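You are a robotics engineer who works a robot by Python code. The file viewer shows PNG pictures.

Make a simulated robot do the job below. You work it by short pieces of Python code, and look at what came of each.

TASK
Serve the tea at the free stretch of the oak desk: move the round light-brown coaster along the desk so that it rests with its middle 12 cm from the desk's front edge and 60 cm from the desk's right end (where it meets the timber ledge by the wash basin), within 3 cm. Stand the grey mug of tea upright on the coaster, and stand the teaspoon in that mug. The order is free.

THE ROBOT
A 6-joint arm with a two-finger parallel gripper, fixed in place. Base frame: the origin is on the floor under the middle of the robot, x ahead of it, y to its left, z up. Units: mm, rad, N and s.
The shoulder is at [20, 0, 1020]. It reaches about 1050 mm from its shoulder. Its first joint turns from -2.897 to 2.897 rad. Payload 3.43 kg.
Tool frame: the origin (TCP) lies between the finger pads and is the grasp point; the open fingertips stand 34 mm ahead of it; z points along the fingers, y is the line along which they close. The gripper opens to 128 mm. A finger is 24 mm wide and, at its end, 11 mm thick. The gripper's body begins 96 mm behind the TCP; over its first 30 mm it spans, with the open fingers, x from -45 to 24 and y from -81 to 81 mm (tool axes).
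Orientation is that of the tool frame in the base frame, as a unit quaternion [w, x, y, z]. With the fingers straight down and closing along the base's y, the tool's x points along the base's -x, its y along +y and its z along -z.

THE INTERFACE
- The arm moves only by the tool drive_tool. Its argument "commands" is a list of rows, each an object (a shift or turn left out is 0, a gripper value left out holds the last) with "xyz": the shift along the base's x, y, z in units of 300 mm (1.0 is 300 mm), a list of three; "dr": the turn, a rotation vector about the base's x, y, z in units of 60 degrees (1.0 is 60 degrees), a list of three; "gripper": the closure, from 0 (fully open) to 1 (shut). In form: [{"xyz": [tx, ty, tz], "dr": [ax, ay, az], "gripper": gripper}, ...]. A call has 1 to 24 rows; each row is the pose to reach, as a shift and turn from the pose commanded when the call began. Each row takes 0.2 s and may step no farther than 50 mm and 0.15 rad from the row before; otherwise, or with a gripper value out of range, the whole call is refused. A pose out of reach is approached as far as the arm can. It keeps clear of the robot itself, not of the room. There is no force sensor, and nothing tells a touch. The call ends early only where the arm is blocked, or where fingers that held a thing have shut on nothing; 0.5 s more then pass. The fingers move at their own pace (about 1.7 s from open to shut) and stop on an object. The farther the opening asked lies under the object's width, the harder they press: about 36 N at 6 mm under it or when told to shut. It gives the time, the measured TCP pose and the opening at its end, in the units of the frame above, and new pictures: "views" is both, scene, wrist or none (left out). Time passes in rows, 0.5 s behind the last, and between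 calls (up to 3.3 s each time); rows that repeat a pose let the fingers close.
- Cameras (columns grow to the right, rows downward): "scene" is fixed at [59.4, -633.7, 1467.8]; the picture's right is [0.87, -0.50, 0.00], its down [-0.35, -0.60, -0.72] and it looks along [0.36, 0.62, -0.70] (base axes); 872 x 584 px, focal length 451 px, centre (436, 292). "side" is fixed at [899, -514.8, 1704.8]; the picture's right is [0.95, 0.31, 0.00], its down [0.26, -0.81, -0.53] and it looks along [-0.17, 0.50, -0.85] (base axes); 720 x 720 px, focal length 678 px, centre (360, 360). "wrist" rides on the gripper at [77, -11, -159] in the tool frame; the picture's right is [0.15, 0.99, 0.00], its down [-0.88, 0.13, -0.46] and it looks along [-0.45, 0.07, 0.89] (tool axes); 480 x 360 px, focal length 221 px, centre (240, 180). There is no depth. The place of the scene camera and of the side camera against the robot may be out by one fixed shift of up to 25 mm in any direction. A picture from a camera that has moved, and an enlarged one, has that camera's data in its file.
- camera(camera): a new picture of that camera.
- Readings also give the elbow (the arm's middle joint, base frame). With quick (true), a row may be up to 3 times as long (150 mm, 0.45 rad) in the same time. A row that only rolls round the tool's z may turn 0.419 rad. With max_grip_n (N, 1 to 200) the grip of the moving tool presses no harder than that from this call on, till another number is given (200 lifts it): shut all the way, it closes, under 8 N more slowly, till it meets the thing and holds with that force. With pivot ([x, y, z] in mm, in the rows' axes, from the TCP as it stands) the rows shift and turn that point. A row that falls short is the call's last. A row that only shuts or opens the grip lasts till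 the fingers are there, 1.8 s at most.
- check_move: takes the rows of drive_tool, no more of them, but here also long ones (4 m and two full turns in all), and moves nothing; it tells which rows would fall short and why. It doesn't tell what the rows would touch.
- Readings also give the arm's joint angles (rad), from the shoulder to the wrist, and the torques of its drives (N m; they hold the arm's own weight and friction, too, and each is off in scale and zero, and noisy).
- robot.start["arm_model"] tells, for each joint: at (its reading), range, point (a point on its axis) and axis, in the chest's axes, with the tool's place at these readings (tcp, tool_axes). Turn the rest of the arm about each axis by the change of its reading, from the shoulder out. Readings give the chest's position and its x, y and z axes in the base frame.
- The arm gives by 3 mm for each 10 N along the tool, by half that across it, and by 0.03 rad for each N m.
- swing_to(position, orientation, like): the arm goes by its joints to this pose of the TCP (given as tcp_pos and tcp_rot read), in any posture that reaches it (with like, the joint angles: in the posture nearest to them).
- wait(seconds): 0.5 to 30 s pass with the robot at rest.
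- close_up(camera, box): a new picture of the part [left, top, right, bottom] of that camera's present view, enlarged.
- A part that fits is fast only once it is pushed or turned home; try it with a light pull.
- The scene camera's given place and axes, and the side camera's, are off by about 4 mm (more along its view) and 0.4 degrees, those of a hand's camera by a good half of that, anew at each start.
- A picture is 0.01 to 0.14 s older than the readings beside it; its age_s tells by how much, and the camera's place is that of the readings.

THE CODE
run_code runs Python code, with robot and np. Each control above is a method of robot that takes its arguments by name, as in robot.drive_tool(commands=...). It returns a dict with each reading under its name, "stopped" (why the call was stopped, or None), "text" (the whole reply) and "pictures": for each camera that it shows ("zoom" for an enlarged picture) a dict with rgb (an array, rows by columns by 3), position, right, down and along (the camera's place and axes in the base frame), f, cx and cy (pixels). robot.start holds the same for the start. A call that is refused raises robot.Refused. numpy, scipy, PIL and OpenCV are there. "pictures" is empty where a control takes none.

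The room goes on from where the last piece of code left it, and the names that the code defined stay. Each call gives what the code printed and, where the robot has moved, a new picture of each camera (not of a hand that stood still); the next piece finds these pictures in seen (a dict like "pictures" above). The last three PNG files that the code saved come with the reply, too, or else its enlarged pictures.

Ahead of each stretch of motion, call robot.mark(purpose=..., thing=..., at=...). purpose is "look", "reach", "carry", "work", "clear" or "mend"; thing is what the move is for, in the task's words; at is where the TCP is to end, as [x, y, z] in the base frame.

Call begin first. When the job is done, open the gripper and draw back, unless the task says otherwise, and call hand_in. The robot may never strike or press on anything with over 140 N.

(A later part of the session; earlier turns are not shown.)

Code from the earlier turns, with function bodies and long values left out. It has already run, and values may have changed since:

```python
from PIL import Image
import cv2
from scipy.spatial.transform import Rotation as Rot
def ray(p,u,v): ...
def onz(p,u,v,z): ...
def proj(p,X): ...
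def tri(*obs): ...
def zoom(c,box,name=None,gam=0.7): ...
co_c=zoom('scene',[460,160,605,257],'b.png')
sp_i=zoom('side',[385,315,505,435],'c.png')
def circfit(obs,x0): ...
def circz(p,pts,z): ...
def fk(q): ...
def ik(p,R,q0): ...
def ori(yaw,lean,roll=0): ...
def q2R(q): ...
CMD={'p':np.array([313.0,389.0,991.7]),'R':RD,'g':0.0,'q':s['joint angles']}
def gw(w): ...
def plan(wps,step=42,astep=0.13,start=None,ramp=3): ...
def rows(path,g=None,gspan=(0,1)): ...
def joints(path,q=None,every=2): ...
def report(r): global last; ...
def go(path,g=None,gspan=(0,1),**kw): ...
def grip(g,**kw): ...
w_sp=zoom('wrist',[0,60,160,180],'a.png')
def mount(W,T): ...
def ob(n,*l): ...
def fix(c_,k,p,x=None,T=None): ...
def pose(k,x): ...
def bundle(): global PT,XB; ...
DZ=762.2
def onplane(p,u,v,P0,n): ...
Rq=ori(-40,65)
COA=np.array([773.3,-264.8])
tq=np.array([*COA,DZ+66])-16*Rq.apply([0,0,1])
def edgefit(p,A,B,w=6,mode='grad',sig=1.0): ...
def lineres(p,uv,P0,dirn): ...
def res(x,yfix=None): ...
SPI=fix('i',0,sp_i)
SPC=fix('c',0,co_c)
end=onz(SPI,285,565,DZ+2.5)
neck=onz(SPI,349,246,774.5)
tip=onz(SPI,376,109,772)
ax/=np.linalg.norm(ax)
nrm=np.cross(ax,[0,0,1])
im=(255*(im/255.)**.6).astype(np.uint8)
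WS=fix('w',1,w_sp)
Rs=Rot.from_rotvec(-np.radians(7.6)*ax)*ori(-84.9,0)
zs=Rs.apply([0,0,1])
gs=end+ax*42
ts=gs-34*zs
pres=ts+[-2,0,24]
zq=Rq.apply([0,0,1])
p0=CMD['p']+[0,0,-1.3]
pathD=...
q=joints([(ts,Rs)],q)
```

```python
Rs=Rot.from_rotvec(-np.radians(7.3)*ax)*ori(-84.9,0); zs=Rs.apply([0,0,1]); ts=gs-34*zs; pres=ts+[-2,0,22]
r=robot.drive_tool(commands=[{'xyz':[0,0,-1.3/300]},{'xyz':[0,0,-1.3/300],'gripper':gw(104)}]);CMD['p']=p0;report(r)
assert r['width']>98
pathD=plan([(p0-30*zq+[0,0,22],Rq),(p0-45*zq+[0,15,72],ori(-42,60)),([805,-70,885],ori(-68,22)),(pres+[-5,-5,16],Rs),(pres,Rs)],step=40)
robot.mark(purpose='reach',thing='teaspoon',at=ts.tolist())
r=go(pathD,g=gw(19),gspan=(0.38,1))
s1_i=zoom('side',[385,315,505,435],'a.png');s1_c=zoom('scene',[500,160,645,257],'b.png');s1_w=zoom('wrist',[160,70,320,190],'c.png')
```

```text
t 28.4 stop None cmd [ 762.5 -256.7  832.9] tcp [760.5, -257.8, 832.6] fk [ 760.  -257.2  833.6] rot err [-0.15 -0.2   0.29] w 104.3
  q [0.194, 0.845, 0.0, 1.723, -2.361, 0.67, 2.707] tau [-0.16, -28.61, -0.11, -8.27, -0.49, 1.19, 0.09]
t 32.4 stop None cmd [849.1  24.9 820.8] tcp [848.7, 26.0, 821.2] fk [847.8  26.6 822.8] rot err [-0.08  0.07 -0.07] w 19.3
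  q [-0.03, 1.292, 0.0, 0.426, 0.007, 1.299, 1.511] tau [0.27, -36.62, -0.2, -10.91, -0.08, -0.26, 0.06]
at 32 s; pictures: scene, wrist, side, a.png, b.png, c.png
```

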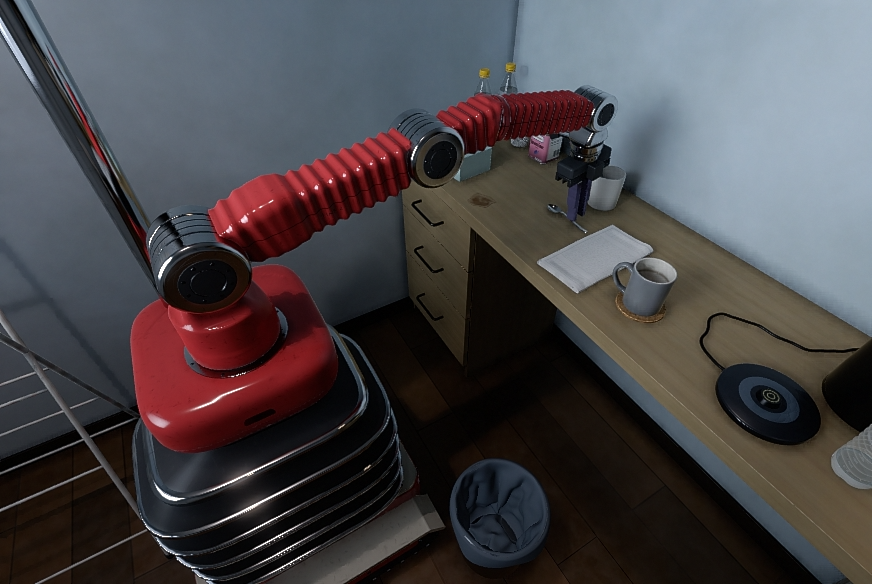

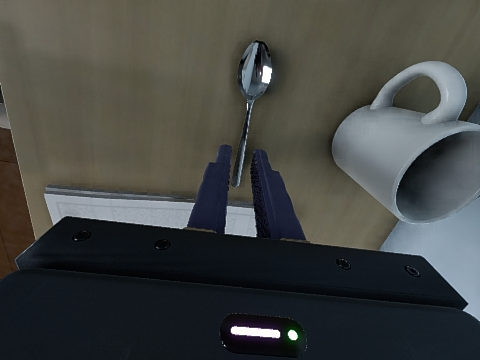

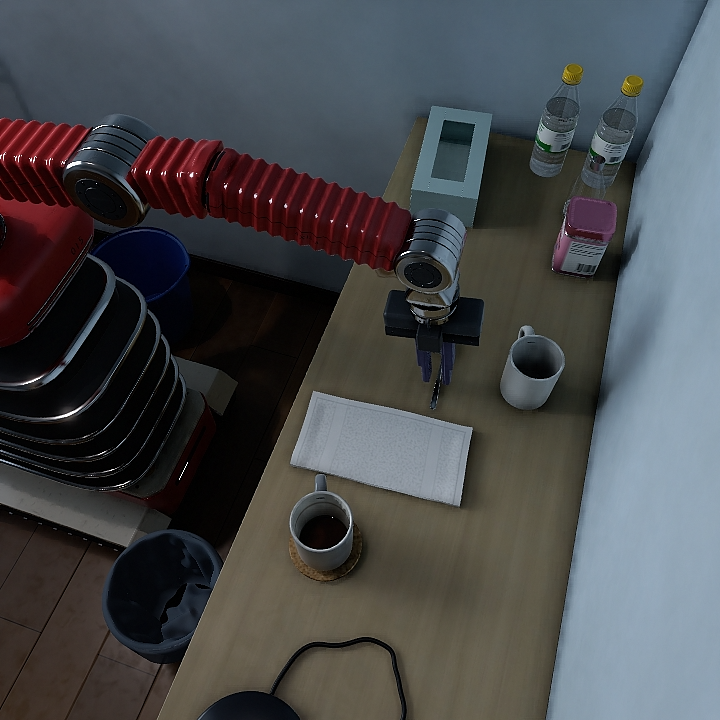

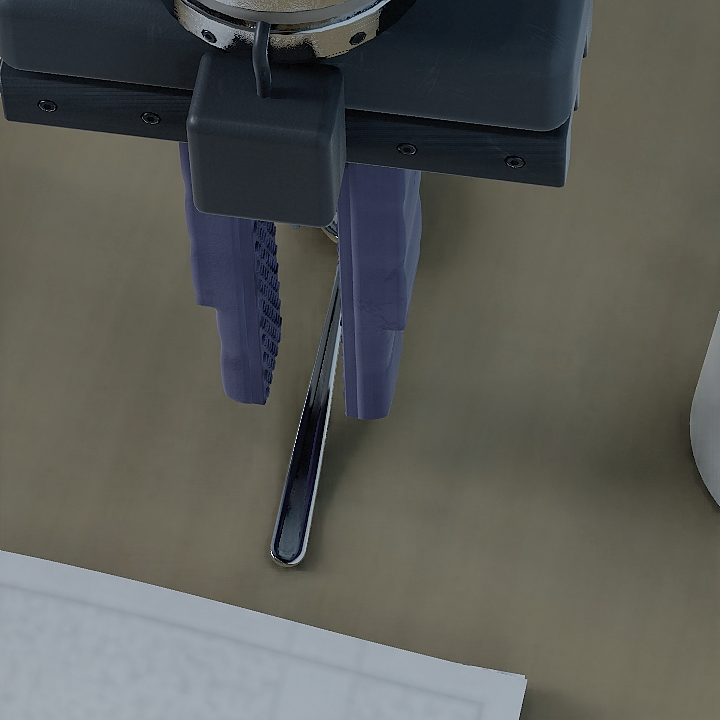

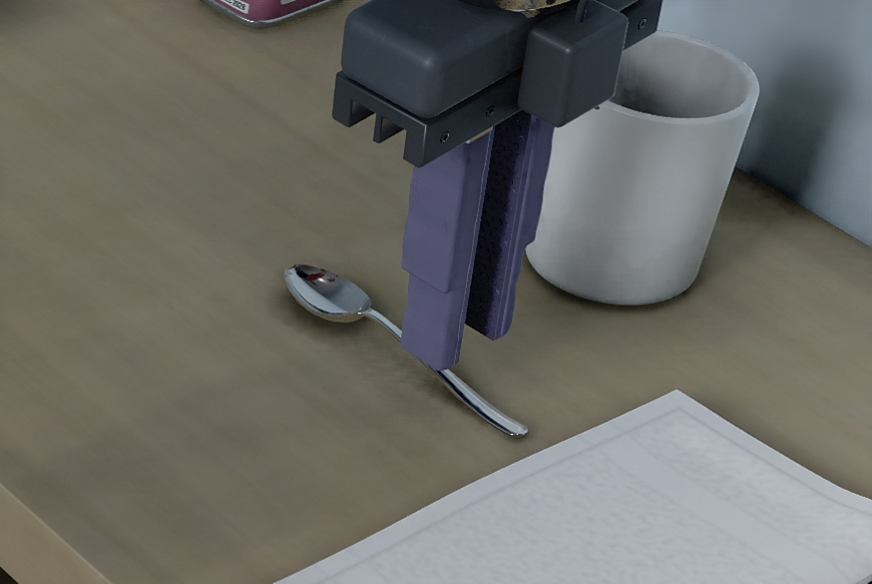

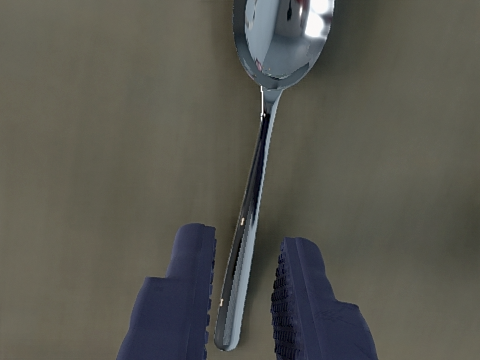

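```python
I1=fix('i',0,s1_i);C1=fix('c',0,s1_c);T11=(np.array(last['tcp_pos']),q2R(last['tcp_rot']))
A=tri((I1,264,404),(C1,458,362));B=tri((I1,346,416),(C1,494,339));print(A,B)
print([T11[0]+T11[1].apply([-11.5,y_,34]) for y_ in(-9.65,9.65)])
mid=(A[0]+B[0])/2+11.5*ax;print('tip centre',mid,'goal',gs,gs-mid)
Ws=fix('w',0,s1_w,T=T11);print(tri((Ws,226,350),(I1,285,566),(C1,524,432)),tri((Ws,271,90),(SPI,349,246),(SPC,609,312)))
```

```text
(array([843.2,  14.1, 787.9]), [0.1, 0.1]) (array([864.1,  15.7, 791. ]), [0.2, 0.2])
[array([844.43,  14.03, 786.27]), array([863.51,  15.72, 788.7 ])]
tip centre [852.63  26.35 789.45] goal [855.42  25.31 765.1 ] [  2.79  -1.05 -24.35]
(array([859.3, -15.6, 763.9]), [0.3, 0.7, 0.6]) (array([851.2,  76.5, 773.5]), [0.9, 0.3, 1.1])
at 32 s; pictures: none, as the robot has not moved
```

```python
r=go(plan([(CMD['p']+[2.6,-0.5,-23.3],Rs)],step=10,ramp=1.5))
s2_i=zoom('side',[385,315,505,435],'a.png');s2_c=zoom('scene',[500,160,645,257],'b.png');s2_w=zoom('wrist',[160,90,320,210],'c.png')
```

```text
t 33.7 stop None cmd [851.7  24.4 797.5] tcp [851.6, 25.3, 797.6] fk [851.3  25.  799.9] rot err [-0.08  0.07 -0.07] w 19.3
  q [-0.028, 1.347, 0.0, 0.374, 0.007, 1.295, 1.51] tau [0.19, -37.22, -0.02, -11.15, -0.15, -0.16, 0.12]
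at 34 s; pictures: scene, wrist, side, a.png, b.png, c.png
```

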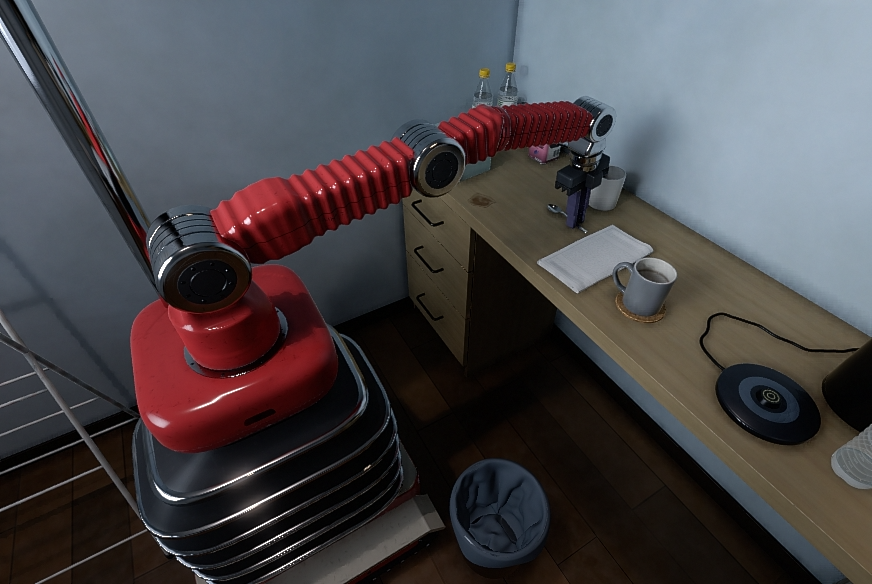

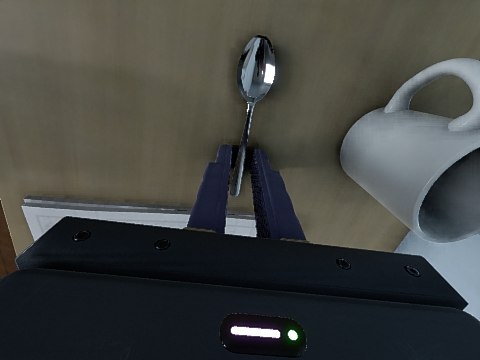

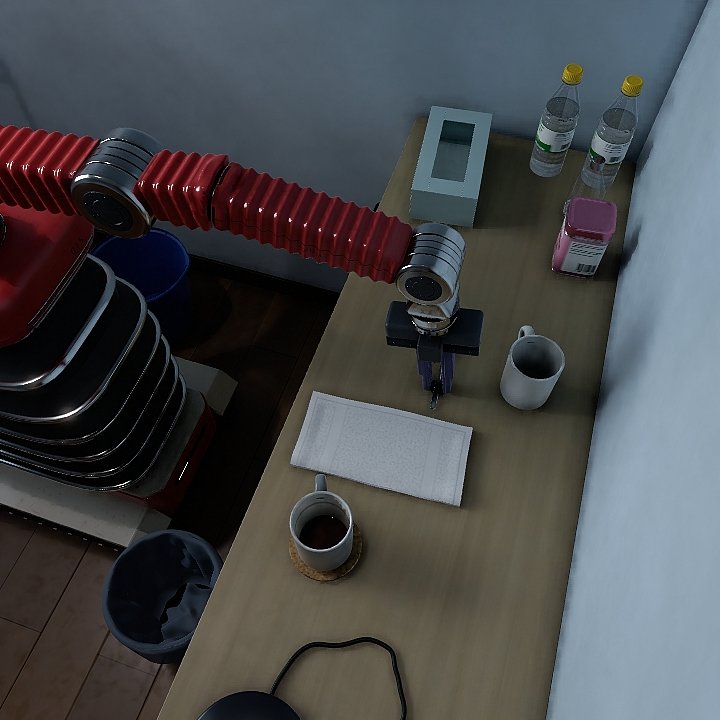

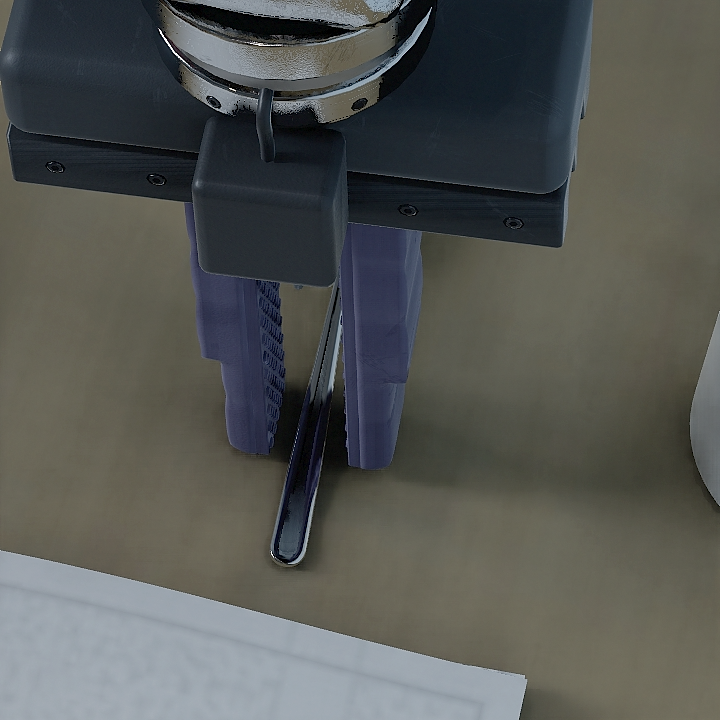

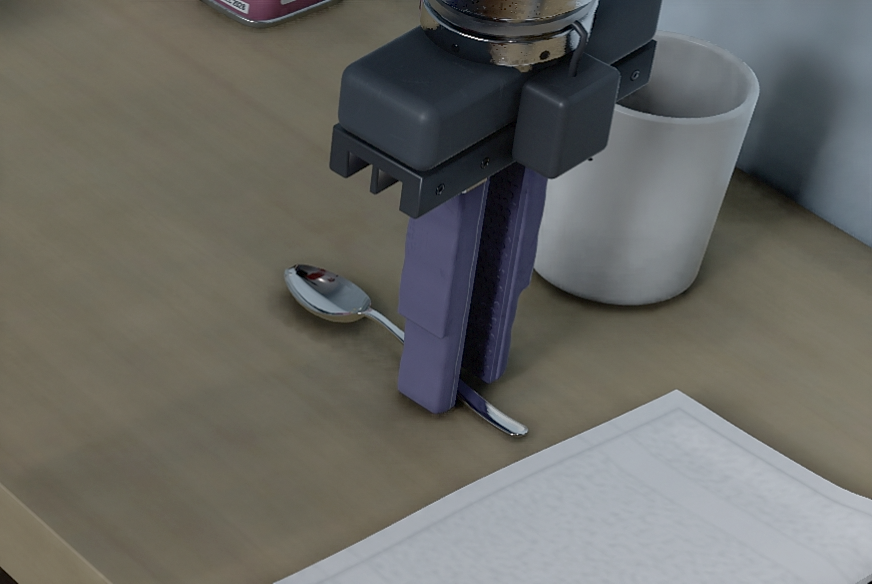

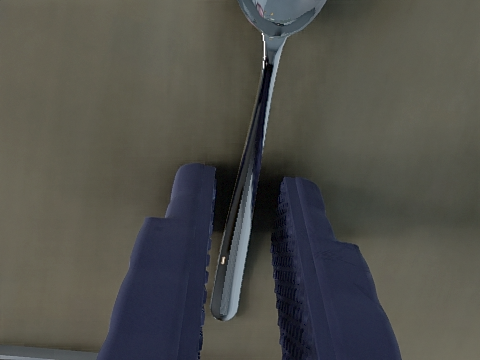

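```python
r=robot.drive_tool(commands=[{'xyz':[0,0,-0.8/300]},{'xyz':[0,0,-0.8/300],'gripper':1.0}],max_grip_n=20);CMD['p']=CMD['p']+[0,0,-.8];report(r)
s3_i=zoom('side',[385,315,505,435],'a.png');s3_c=zoom('scene',[500,160,645,257],'b.png');s3_w=zoom('wrist',[120,25,360,205],'c.png')
```

```text
t 35.0 stop None cmd [851.7  24.4 796.7] tcp [851.4, 25.1, 797.4] fk [851.2  25.  798.6] rot err [-0.08  0.23 -0.07] w 7.0
  q [-0.028, 1.353, 0.0, 0.365, 0.007, 1.3, 1.51] tau [-0.14, -37.09, -0.11, -11.75, -0.12, -0.11, 0.13]
at 35 s; pictures: scene, wrist, side, a.png, b.png, c.png
```

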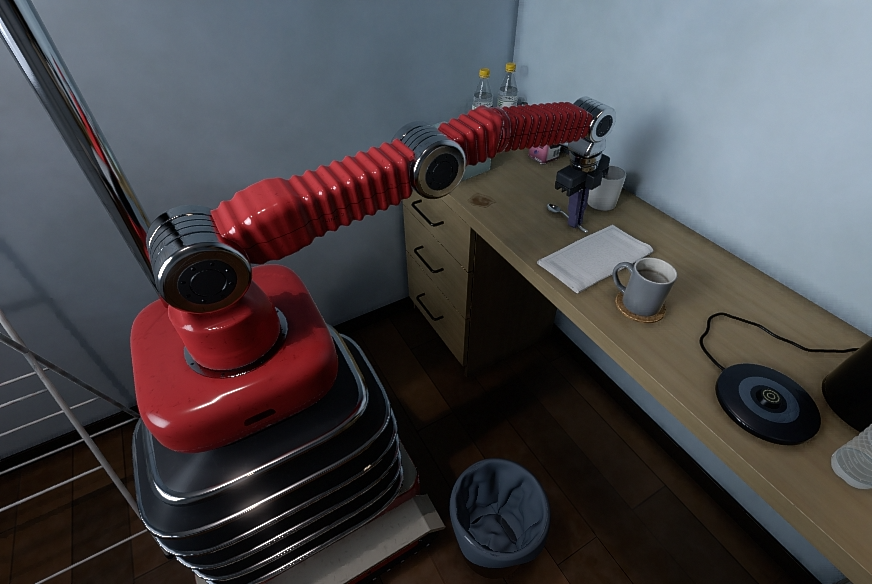

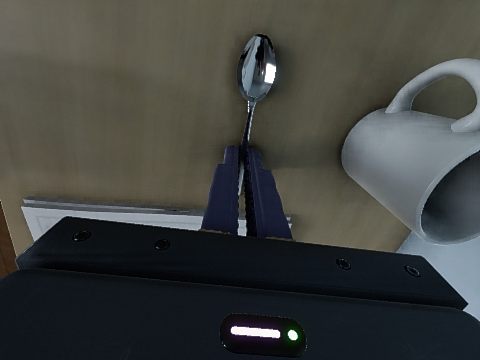

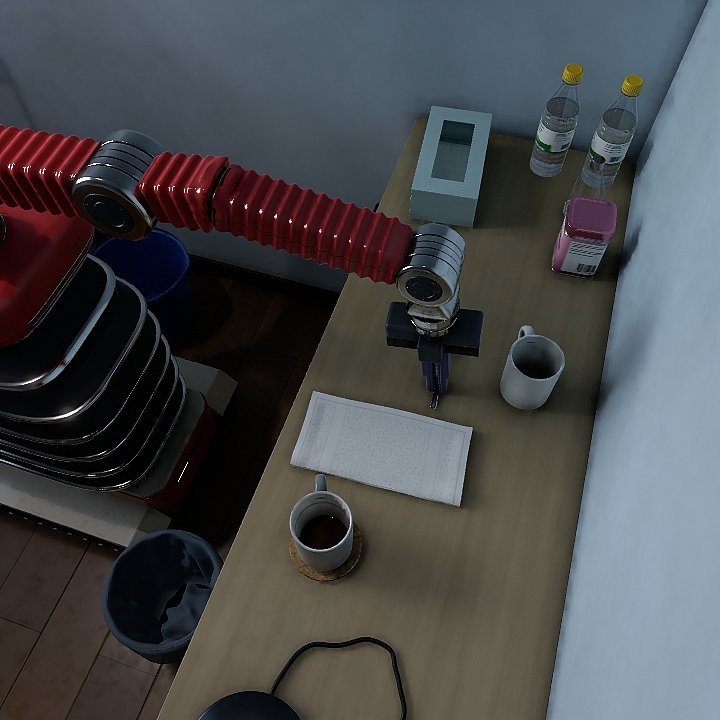

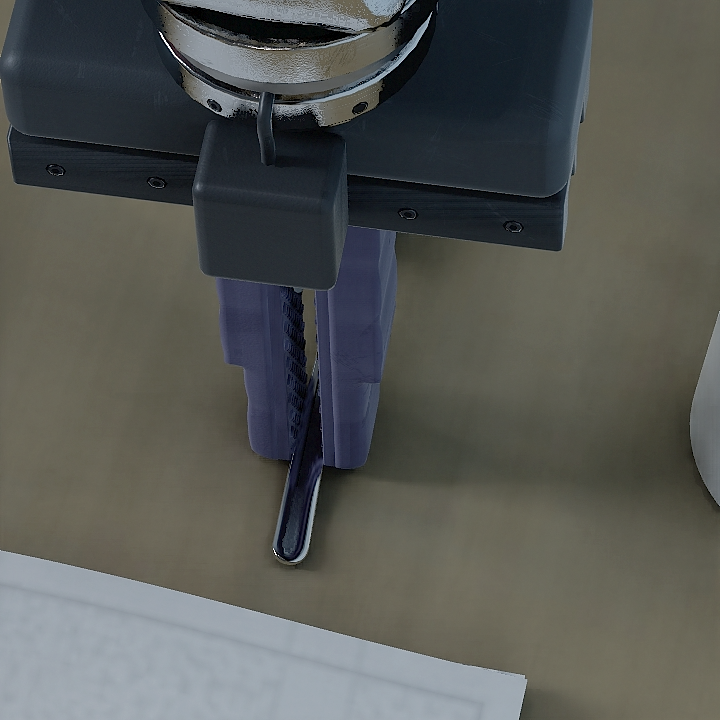

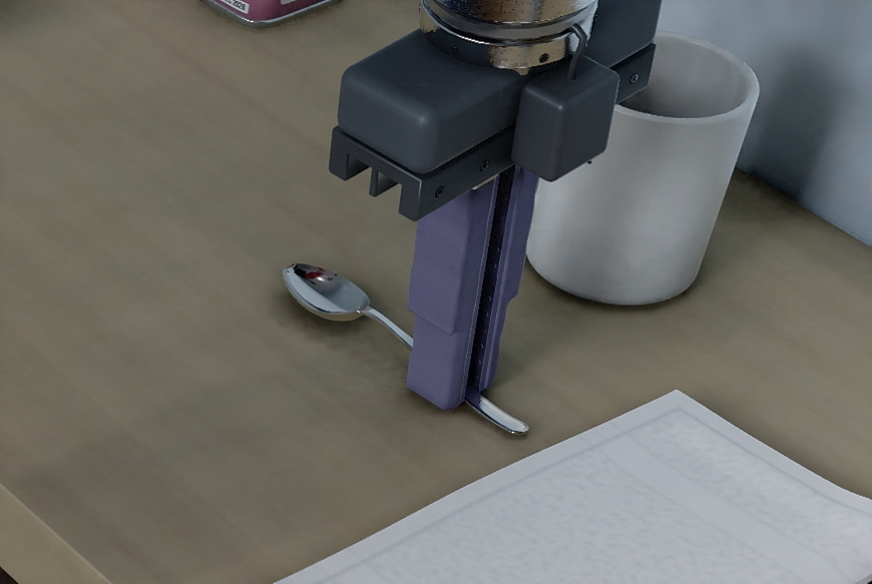

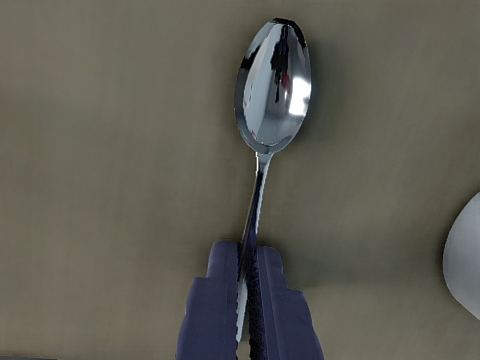

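```python
TIP=np.array([98,0.5,26.]);MC0=np.array([773.0,-264.6]);RIM=DZ+6+95
Ri=ori(-58,66);U=np.array([np.cos(np.radians(-58)),np.sin(np.radians(-58)),0])
def at_tip(u,z,R,tipv=None): return np.array([*MC0,z])+u*U-R.apply(TIP if tipv is None else tipv)
hov=at_tip(-8,RIM+18,Ri);fin=at_tip(-22,DZ+6+8,Ri);print(hov,fin)
p0=CMD['p']
pathE=plan([(p0+[-3,0,25],Rs),([820,-70,915],ori(-68,28,6)),(hov-60*U+[0,0,6],ori(-59,58)),(hov,Ri)],step=36,astep=0.11)
joints(pathE,every=3)
tips=np.array([p+R.apply(TIP) for p,R in pathE]);dist=np.hypot(*(tips[:,:2]-MC0).T);print(np.c_[tips[:,2],dist].round().T)
assert (tips[dist<110,2]>RIM+10).all() and (tips[2:,2]>DZ+30).all()
robot.mark(purpose='carry',thing='teaspoon',at=fin.tolist())
r=go(pathE)
s4_i=zoom('side',[255,460,395,600],'a.png',0.6); s4_c=zoom('scene',[560,190,770,330],'b.png'); s4_w=zoom('wrist',[120,0,360,180],'c.png')
```

```text
[ 776.87 -271.74  981.3 ] [ 769.45 -259.87  876.3 ]
0 [851.  24. 803.] [-0.03  1.34  0.39  0.01  1.29  1.51] 0.0
3 [838.  -2. 869.] [-0.04  1.17  0.55 -0.14  1.29  1.5 ] 0.0
6 [823. -62. 910.] [-0.05  1.03  0.78 -0.46  1.21  1.5 ] 0.0
9 [ 780. -137.  959.] [-0.02  0.77  1.23 -0.84  0.98  1.61] 0.0
12 [ 746. -229.  987.] [ 0.07  0.63  1.57 -1.4   0.79  1.95] 0.0
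15 [ 777. -272.  981.] [ 0.12  0.73  1.49 -1.59  0.79  2.07] 0.0
[[777. 794. 818. 829. 834. 838. 844. 853. 864. 874. 884. 890. 890. 886. 882. 881.]
 [394. 393. 384. 360. 335. 309. 280. 247. 213. 179. 145. 110.  72.  36.  15.   8.]]
t 38.6 stop None cmd [ 776.9 -271.7  981.3] tcp [777.2, -268.7, 982.0] fk [ 776.8 -269.9  983.3] rot err [0.09 0.03 0.12] w 7.0
  q [0.119, 0.721, 0.0, 1.487, -1.588, 0.789, 2.063] tau [-0.13, -29.44, 0.11, -10.49, -1.02, 0.71, 0.11]
at 39 s; pictures: scene, wrist, side, a.png, b.png, c.png
```

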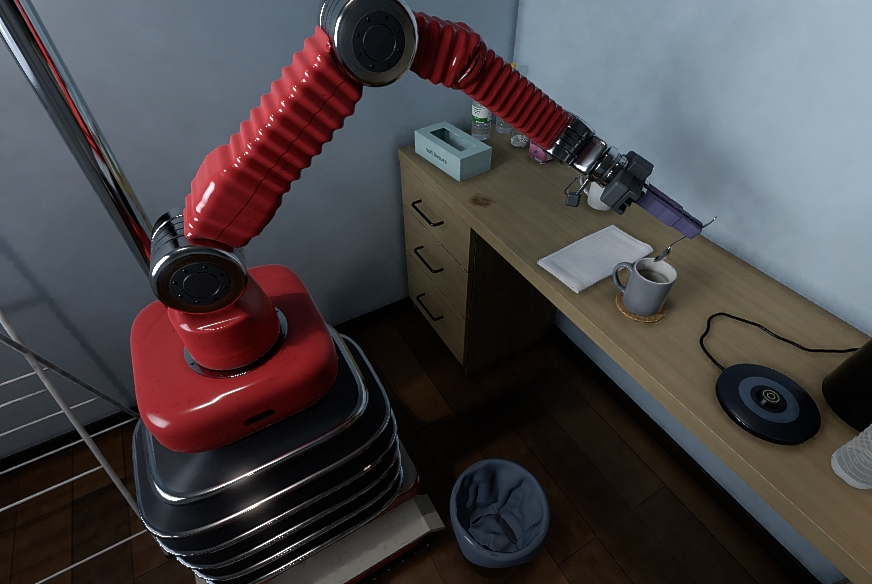

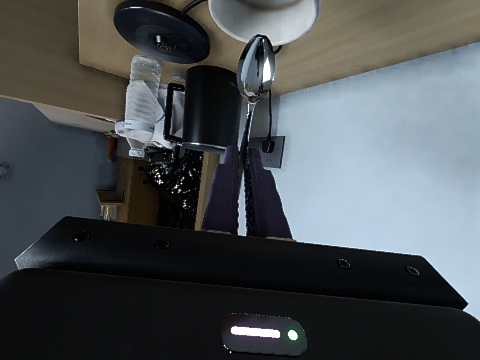

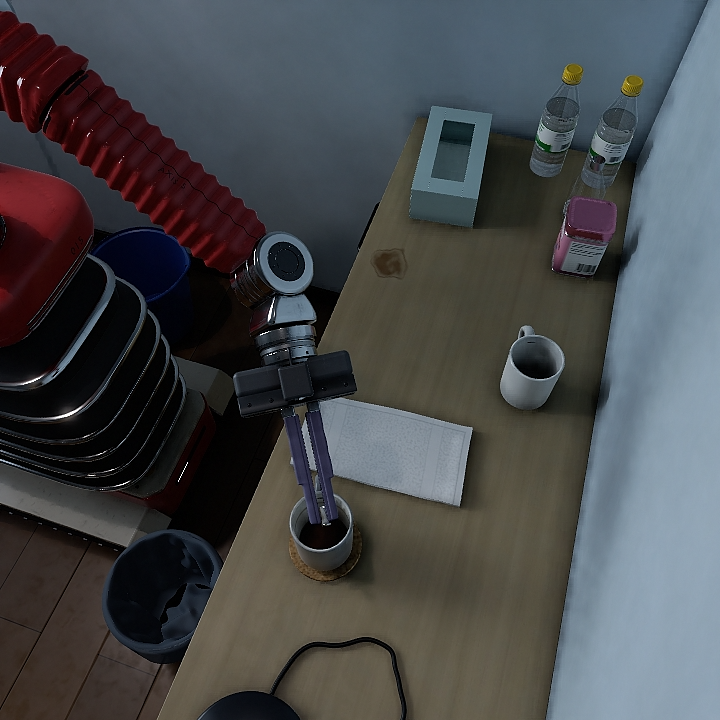

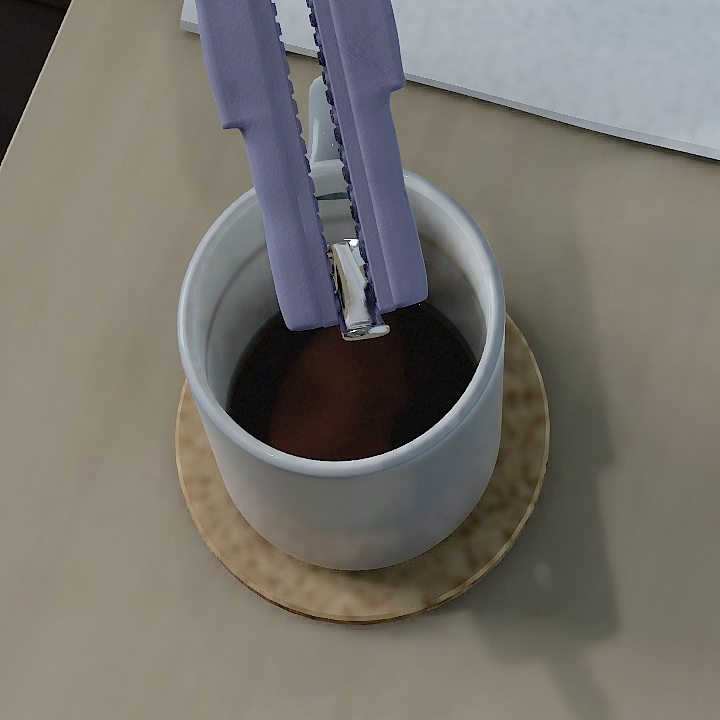

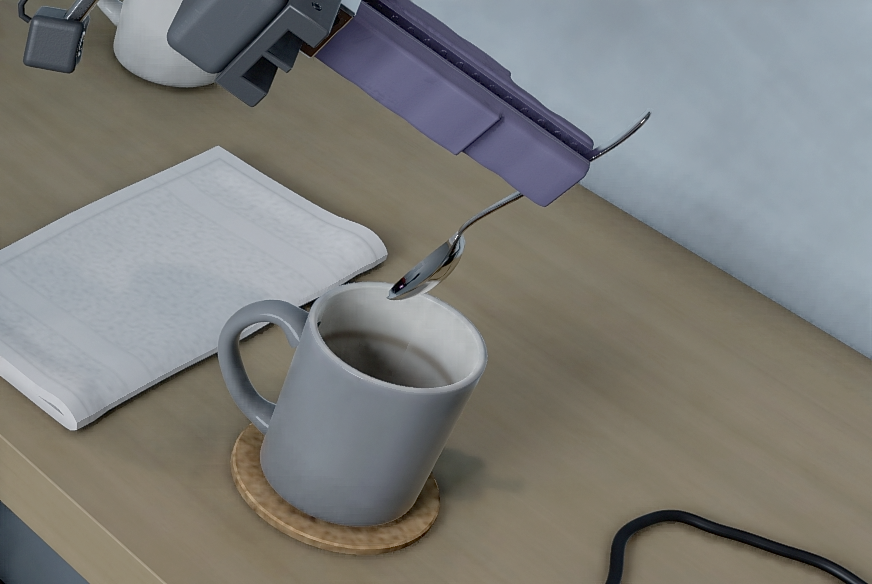

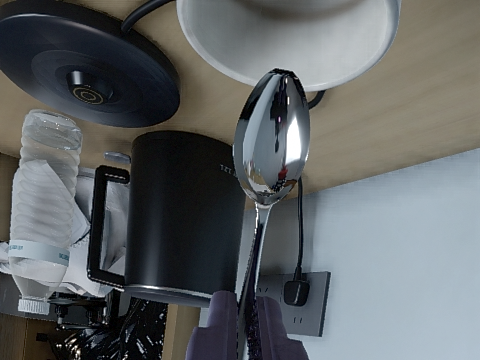

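```python
T12=(np.array(last['tcp_pos']),q2R(last['tcp_rot']))
I4=fix('i',0,s4_i);C4=fix('c',0,s4_c);W4=fix('w',0,s4_w,T=T12)
tipw=tri((C4,389,298),(W4,284,69));print(tipw,T12[1].inv().apply(tipw[0]-T12[0]))
print('mug',circfit([(I4,[(177,325),(505,310),(340,476),(229,206),(460,204),(455,430),(224,434)]),(C4,[(305,322),(372,282),(487,355),(425,395),(450,307),(325,290)])],[773,-265,863,40]))
print('inner',circz(I4,[(186,325),(487,310),(340,461),(236,213),(450,212)],862))
n1=zoom('wrist',[60,35,140,95],'a.png');n2=zoom('wrist',[255,65,335,125],'b.png')
```

```text
(array([ 769. , -256. ,  881.8]), [0.4, 0.4]) [97.64 -0.24 27.09]
mug (array([ 773.1, -263.9,  861.4,   40.2]), np.float64(0.7))
inner (array([ 772.4, -264.2,   36.6]), np.float64(0.5))
at 39 s; pictures: a.png, b.png
```

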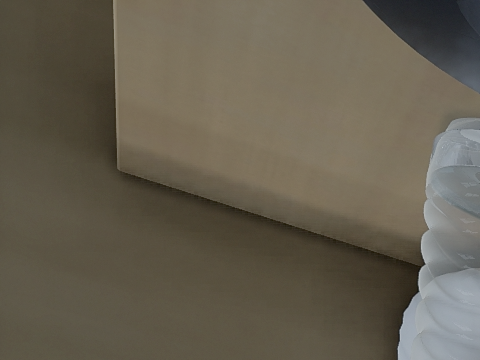

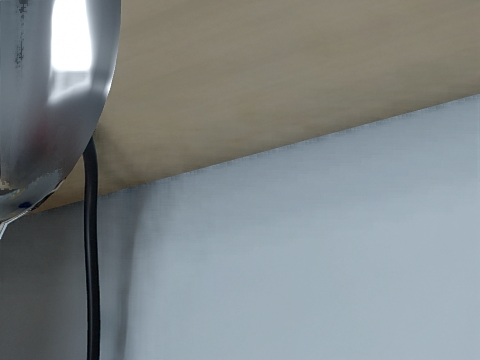

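```python
N1=fix('w',0,n1,T=T12);N2=fix('w',0,n2,T=T12)
print('desk end',onz(N1,118,169,DZ),onz(N1,418,265,DZ),'wall',onz(N2,100,197,DZ),onz(N2,479,94,DZ))
r=go(plan([(CMD['p']+[-7.6,12,-104.4],Ri)],step=18,ramp=2.5))
s5_i=zoom('side',[255,460,395,600],'a.png',0.6); s5_c=zoom('scene',[570,220,730,327],'b.png')
```

```text
desk end [ 651.65 -856.67  762.2 ] [ 768.33 -858.87  762.2 ] wall [1100.91 -616.24  762.2 ] [1099.67 -419.31  762.2 ]
t 40.7 stop None cmd [ 769.3 -259.7  876.9] tcp [768.4, -259.0, 876.8] fk [ 768.5 -258.6  879.1] rot err [0.05 0.16 0.03] w 7.0
  q [0.103, 0.86, 0.0, 1.536, -1.759, 0.82, 2.325] tau [0.15, -30.66, -0.19, -9.47, -0.95, 0.96, 0.14]
at 41 s; pictures: scene, wrist, side, a.png, b.png
```

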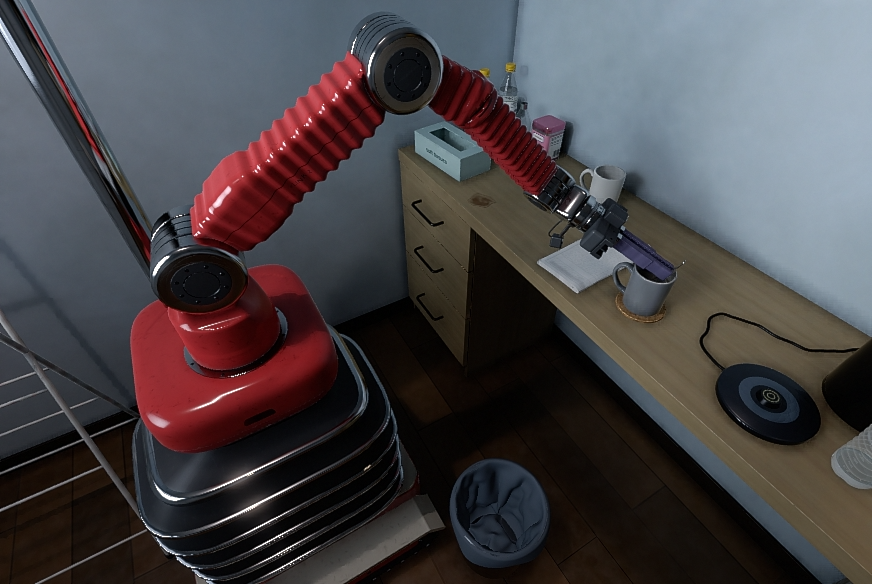

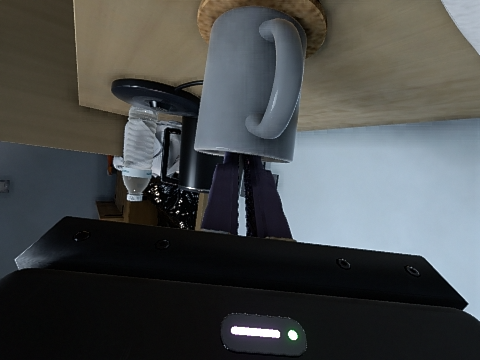

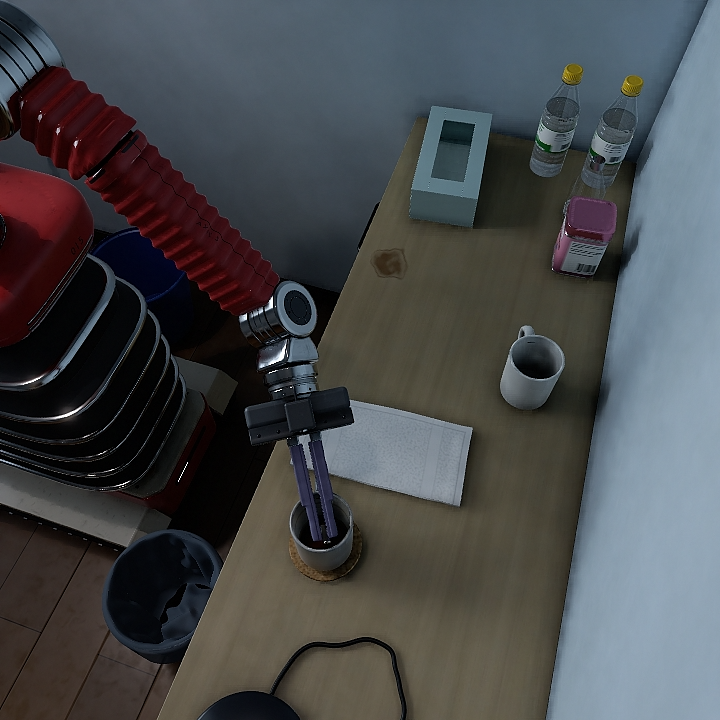

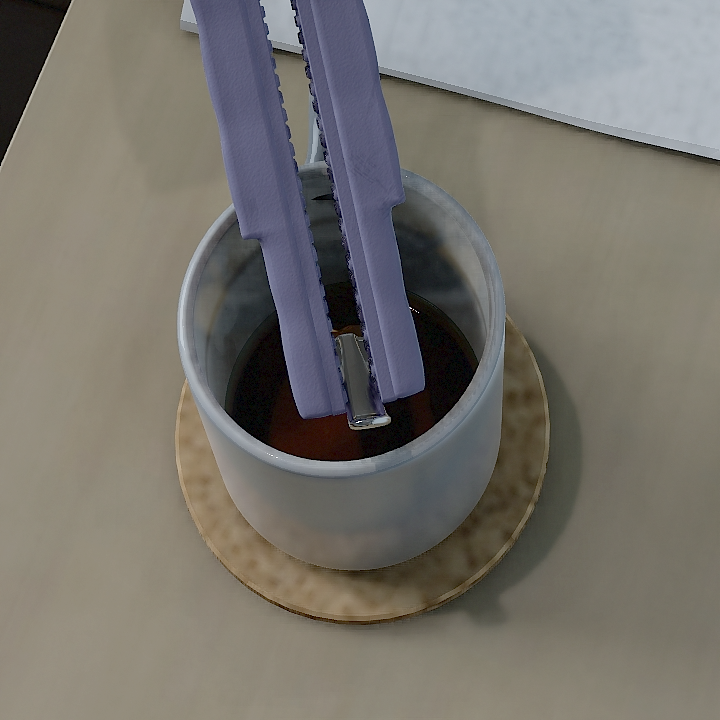

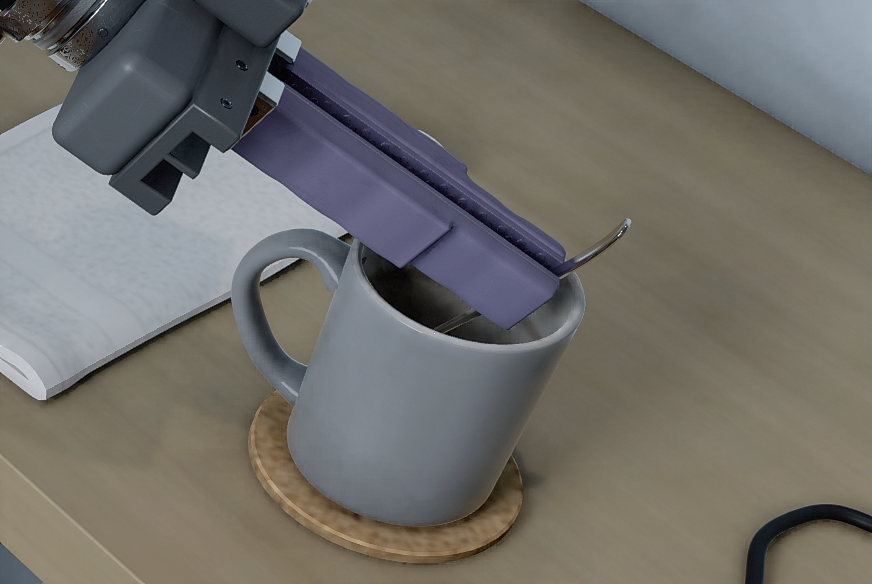

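```python
zi_=Ri.apply([0,0,1]);p0=CMD['p'];out=p0-130*zi_+[0,0,55]
robot.mark(purpose='clear',thing='teaspoon',at=out.tolist())
r=grip(gw(18))
assert r['width']>14
r=go(plan([(p0-28*zi_+[0,0,14],Ri),(out,Ri)],step=32,ramp=3),g=gw(60),gspan=(0.5,1))
s6_i=zoom('side',[255,470,395,610],'a.png',0.6); s6_c=zoom('scene',[570,220,730,327],'b.png')
```

```text
t 41.5 stop None cmd [ 769.3 -259.7  876.9] tcp [768.4, -258.1, 877.1] fk [ 767.5 -258.9  878.5] rot err [0.12 0.08 0.17] w 18.1
  q [0.103, 0.86, 0.0, 1.538, -1.759, 0.822, 2.325] tau [-0.34, -30.36, -0.1, -9.17, -0.88, 0.91, 0.12]
t 43.6 stop None cmd [ 706.3 -159.   984.8] tcp [705.0, -159.6, 984.8] fk [ 704.8 -158.4  986.4] rot err [-0.06 -0.11  0.26] w 59.8
  q [-0.063, 0.559, 0.0, 1.773, -1.581, 0.93, 2.227] tau [-0.11, -24.65, 0.32, -9.9, -0.93, 0.89, 0.05]
at 44 s; pictures: scene, wrist, side, a.png, b.png
```

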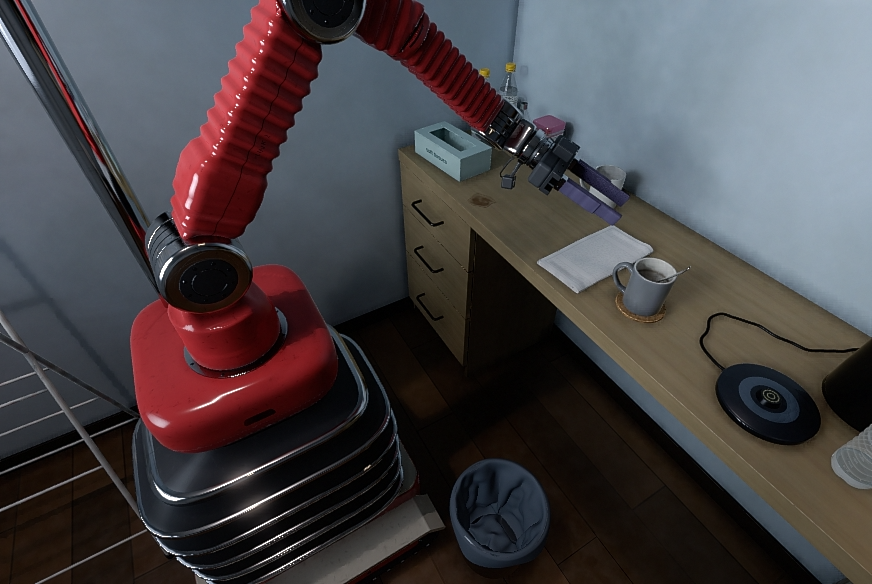

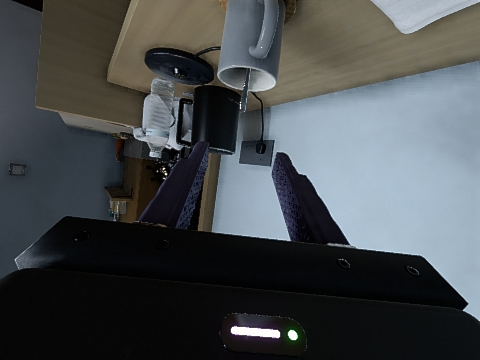

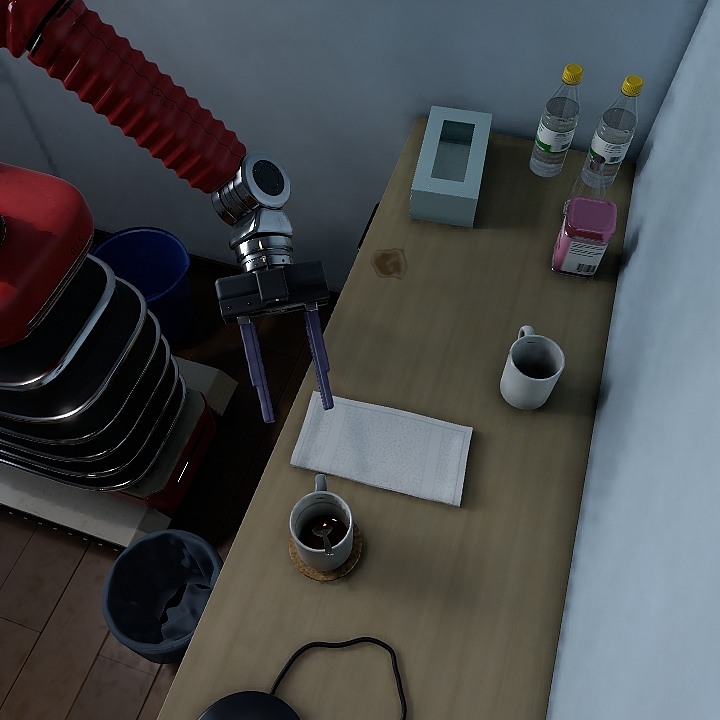

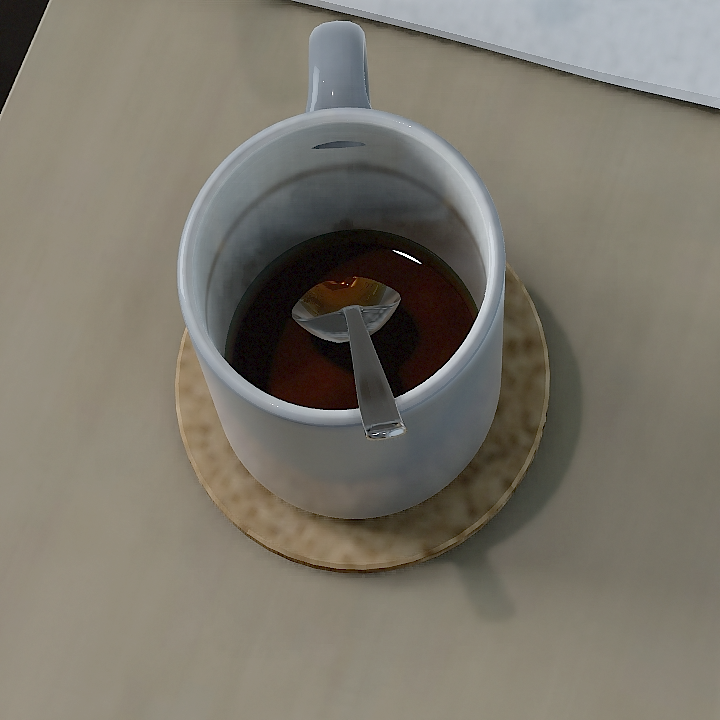

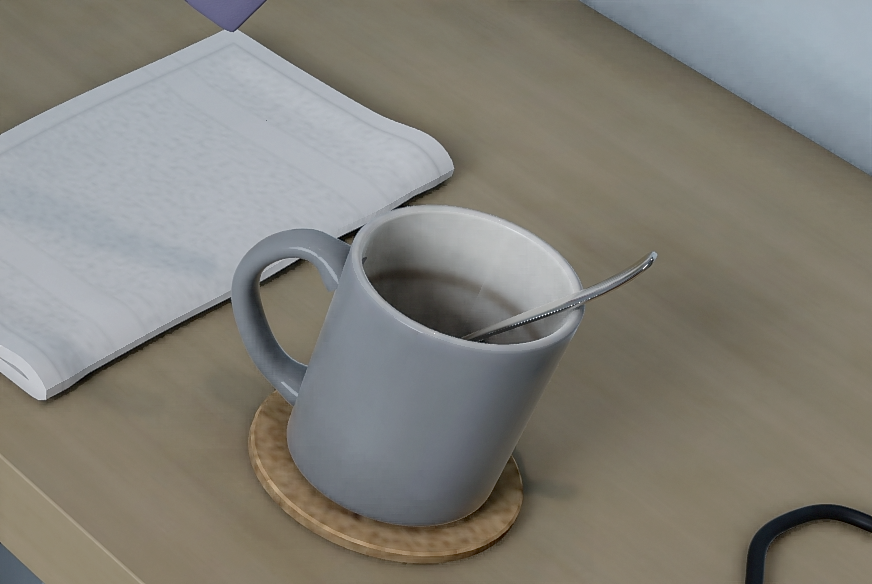

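```python
I6=fix('i',0,s6_i);cc,er=circz(I6,[(176,385),(549,380),(362,570),(230,517),(494,516),(510,268),(186,328)],767.5)
T13=(np.array(last['tcp_pos']),q2R(last['tcp_rot']));print(cc,er,'desk corner',onz(fix('w',0,seen['wrist'],T=T13),108,80.5,DZ))
print('from front',cc[0]-651.7,'from right end',cc[1]+858)
z=zoom('side',[270,230,630,590],'a.png')
```

```text
[ 774.3 -264.8   49.7] 0.5 desk corner [ 652.05 -848.02  762.2 ]
from front 122.59999999999991 from right end 593.2
at 44 s; pictures: a.png
```

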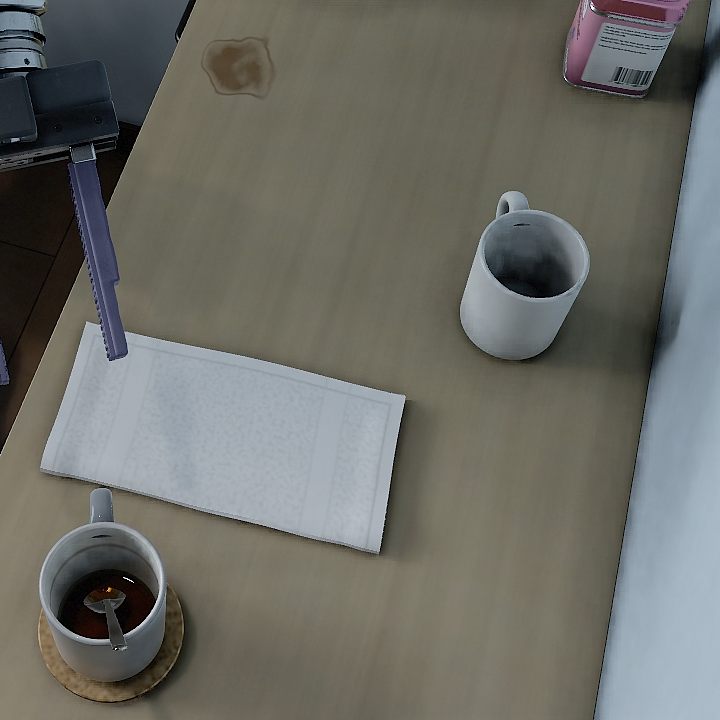

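Request:
hand_in()

```text
Handed in.
```

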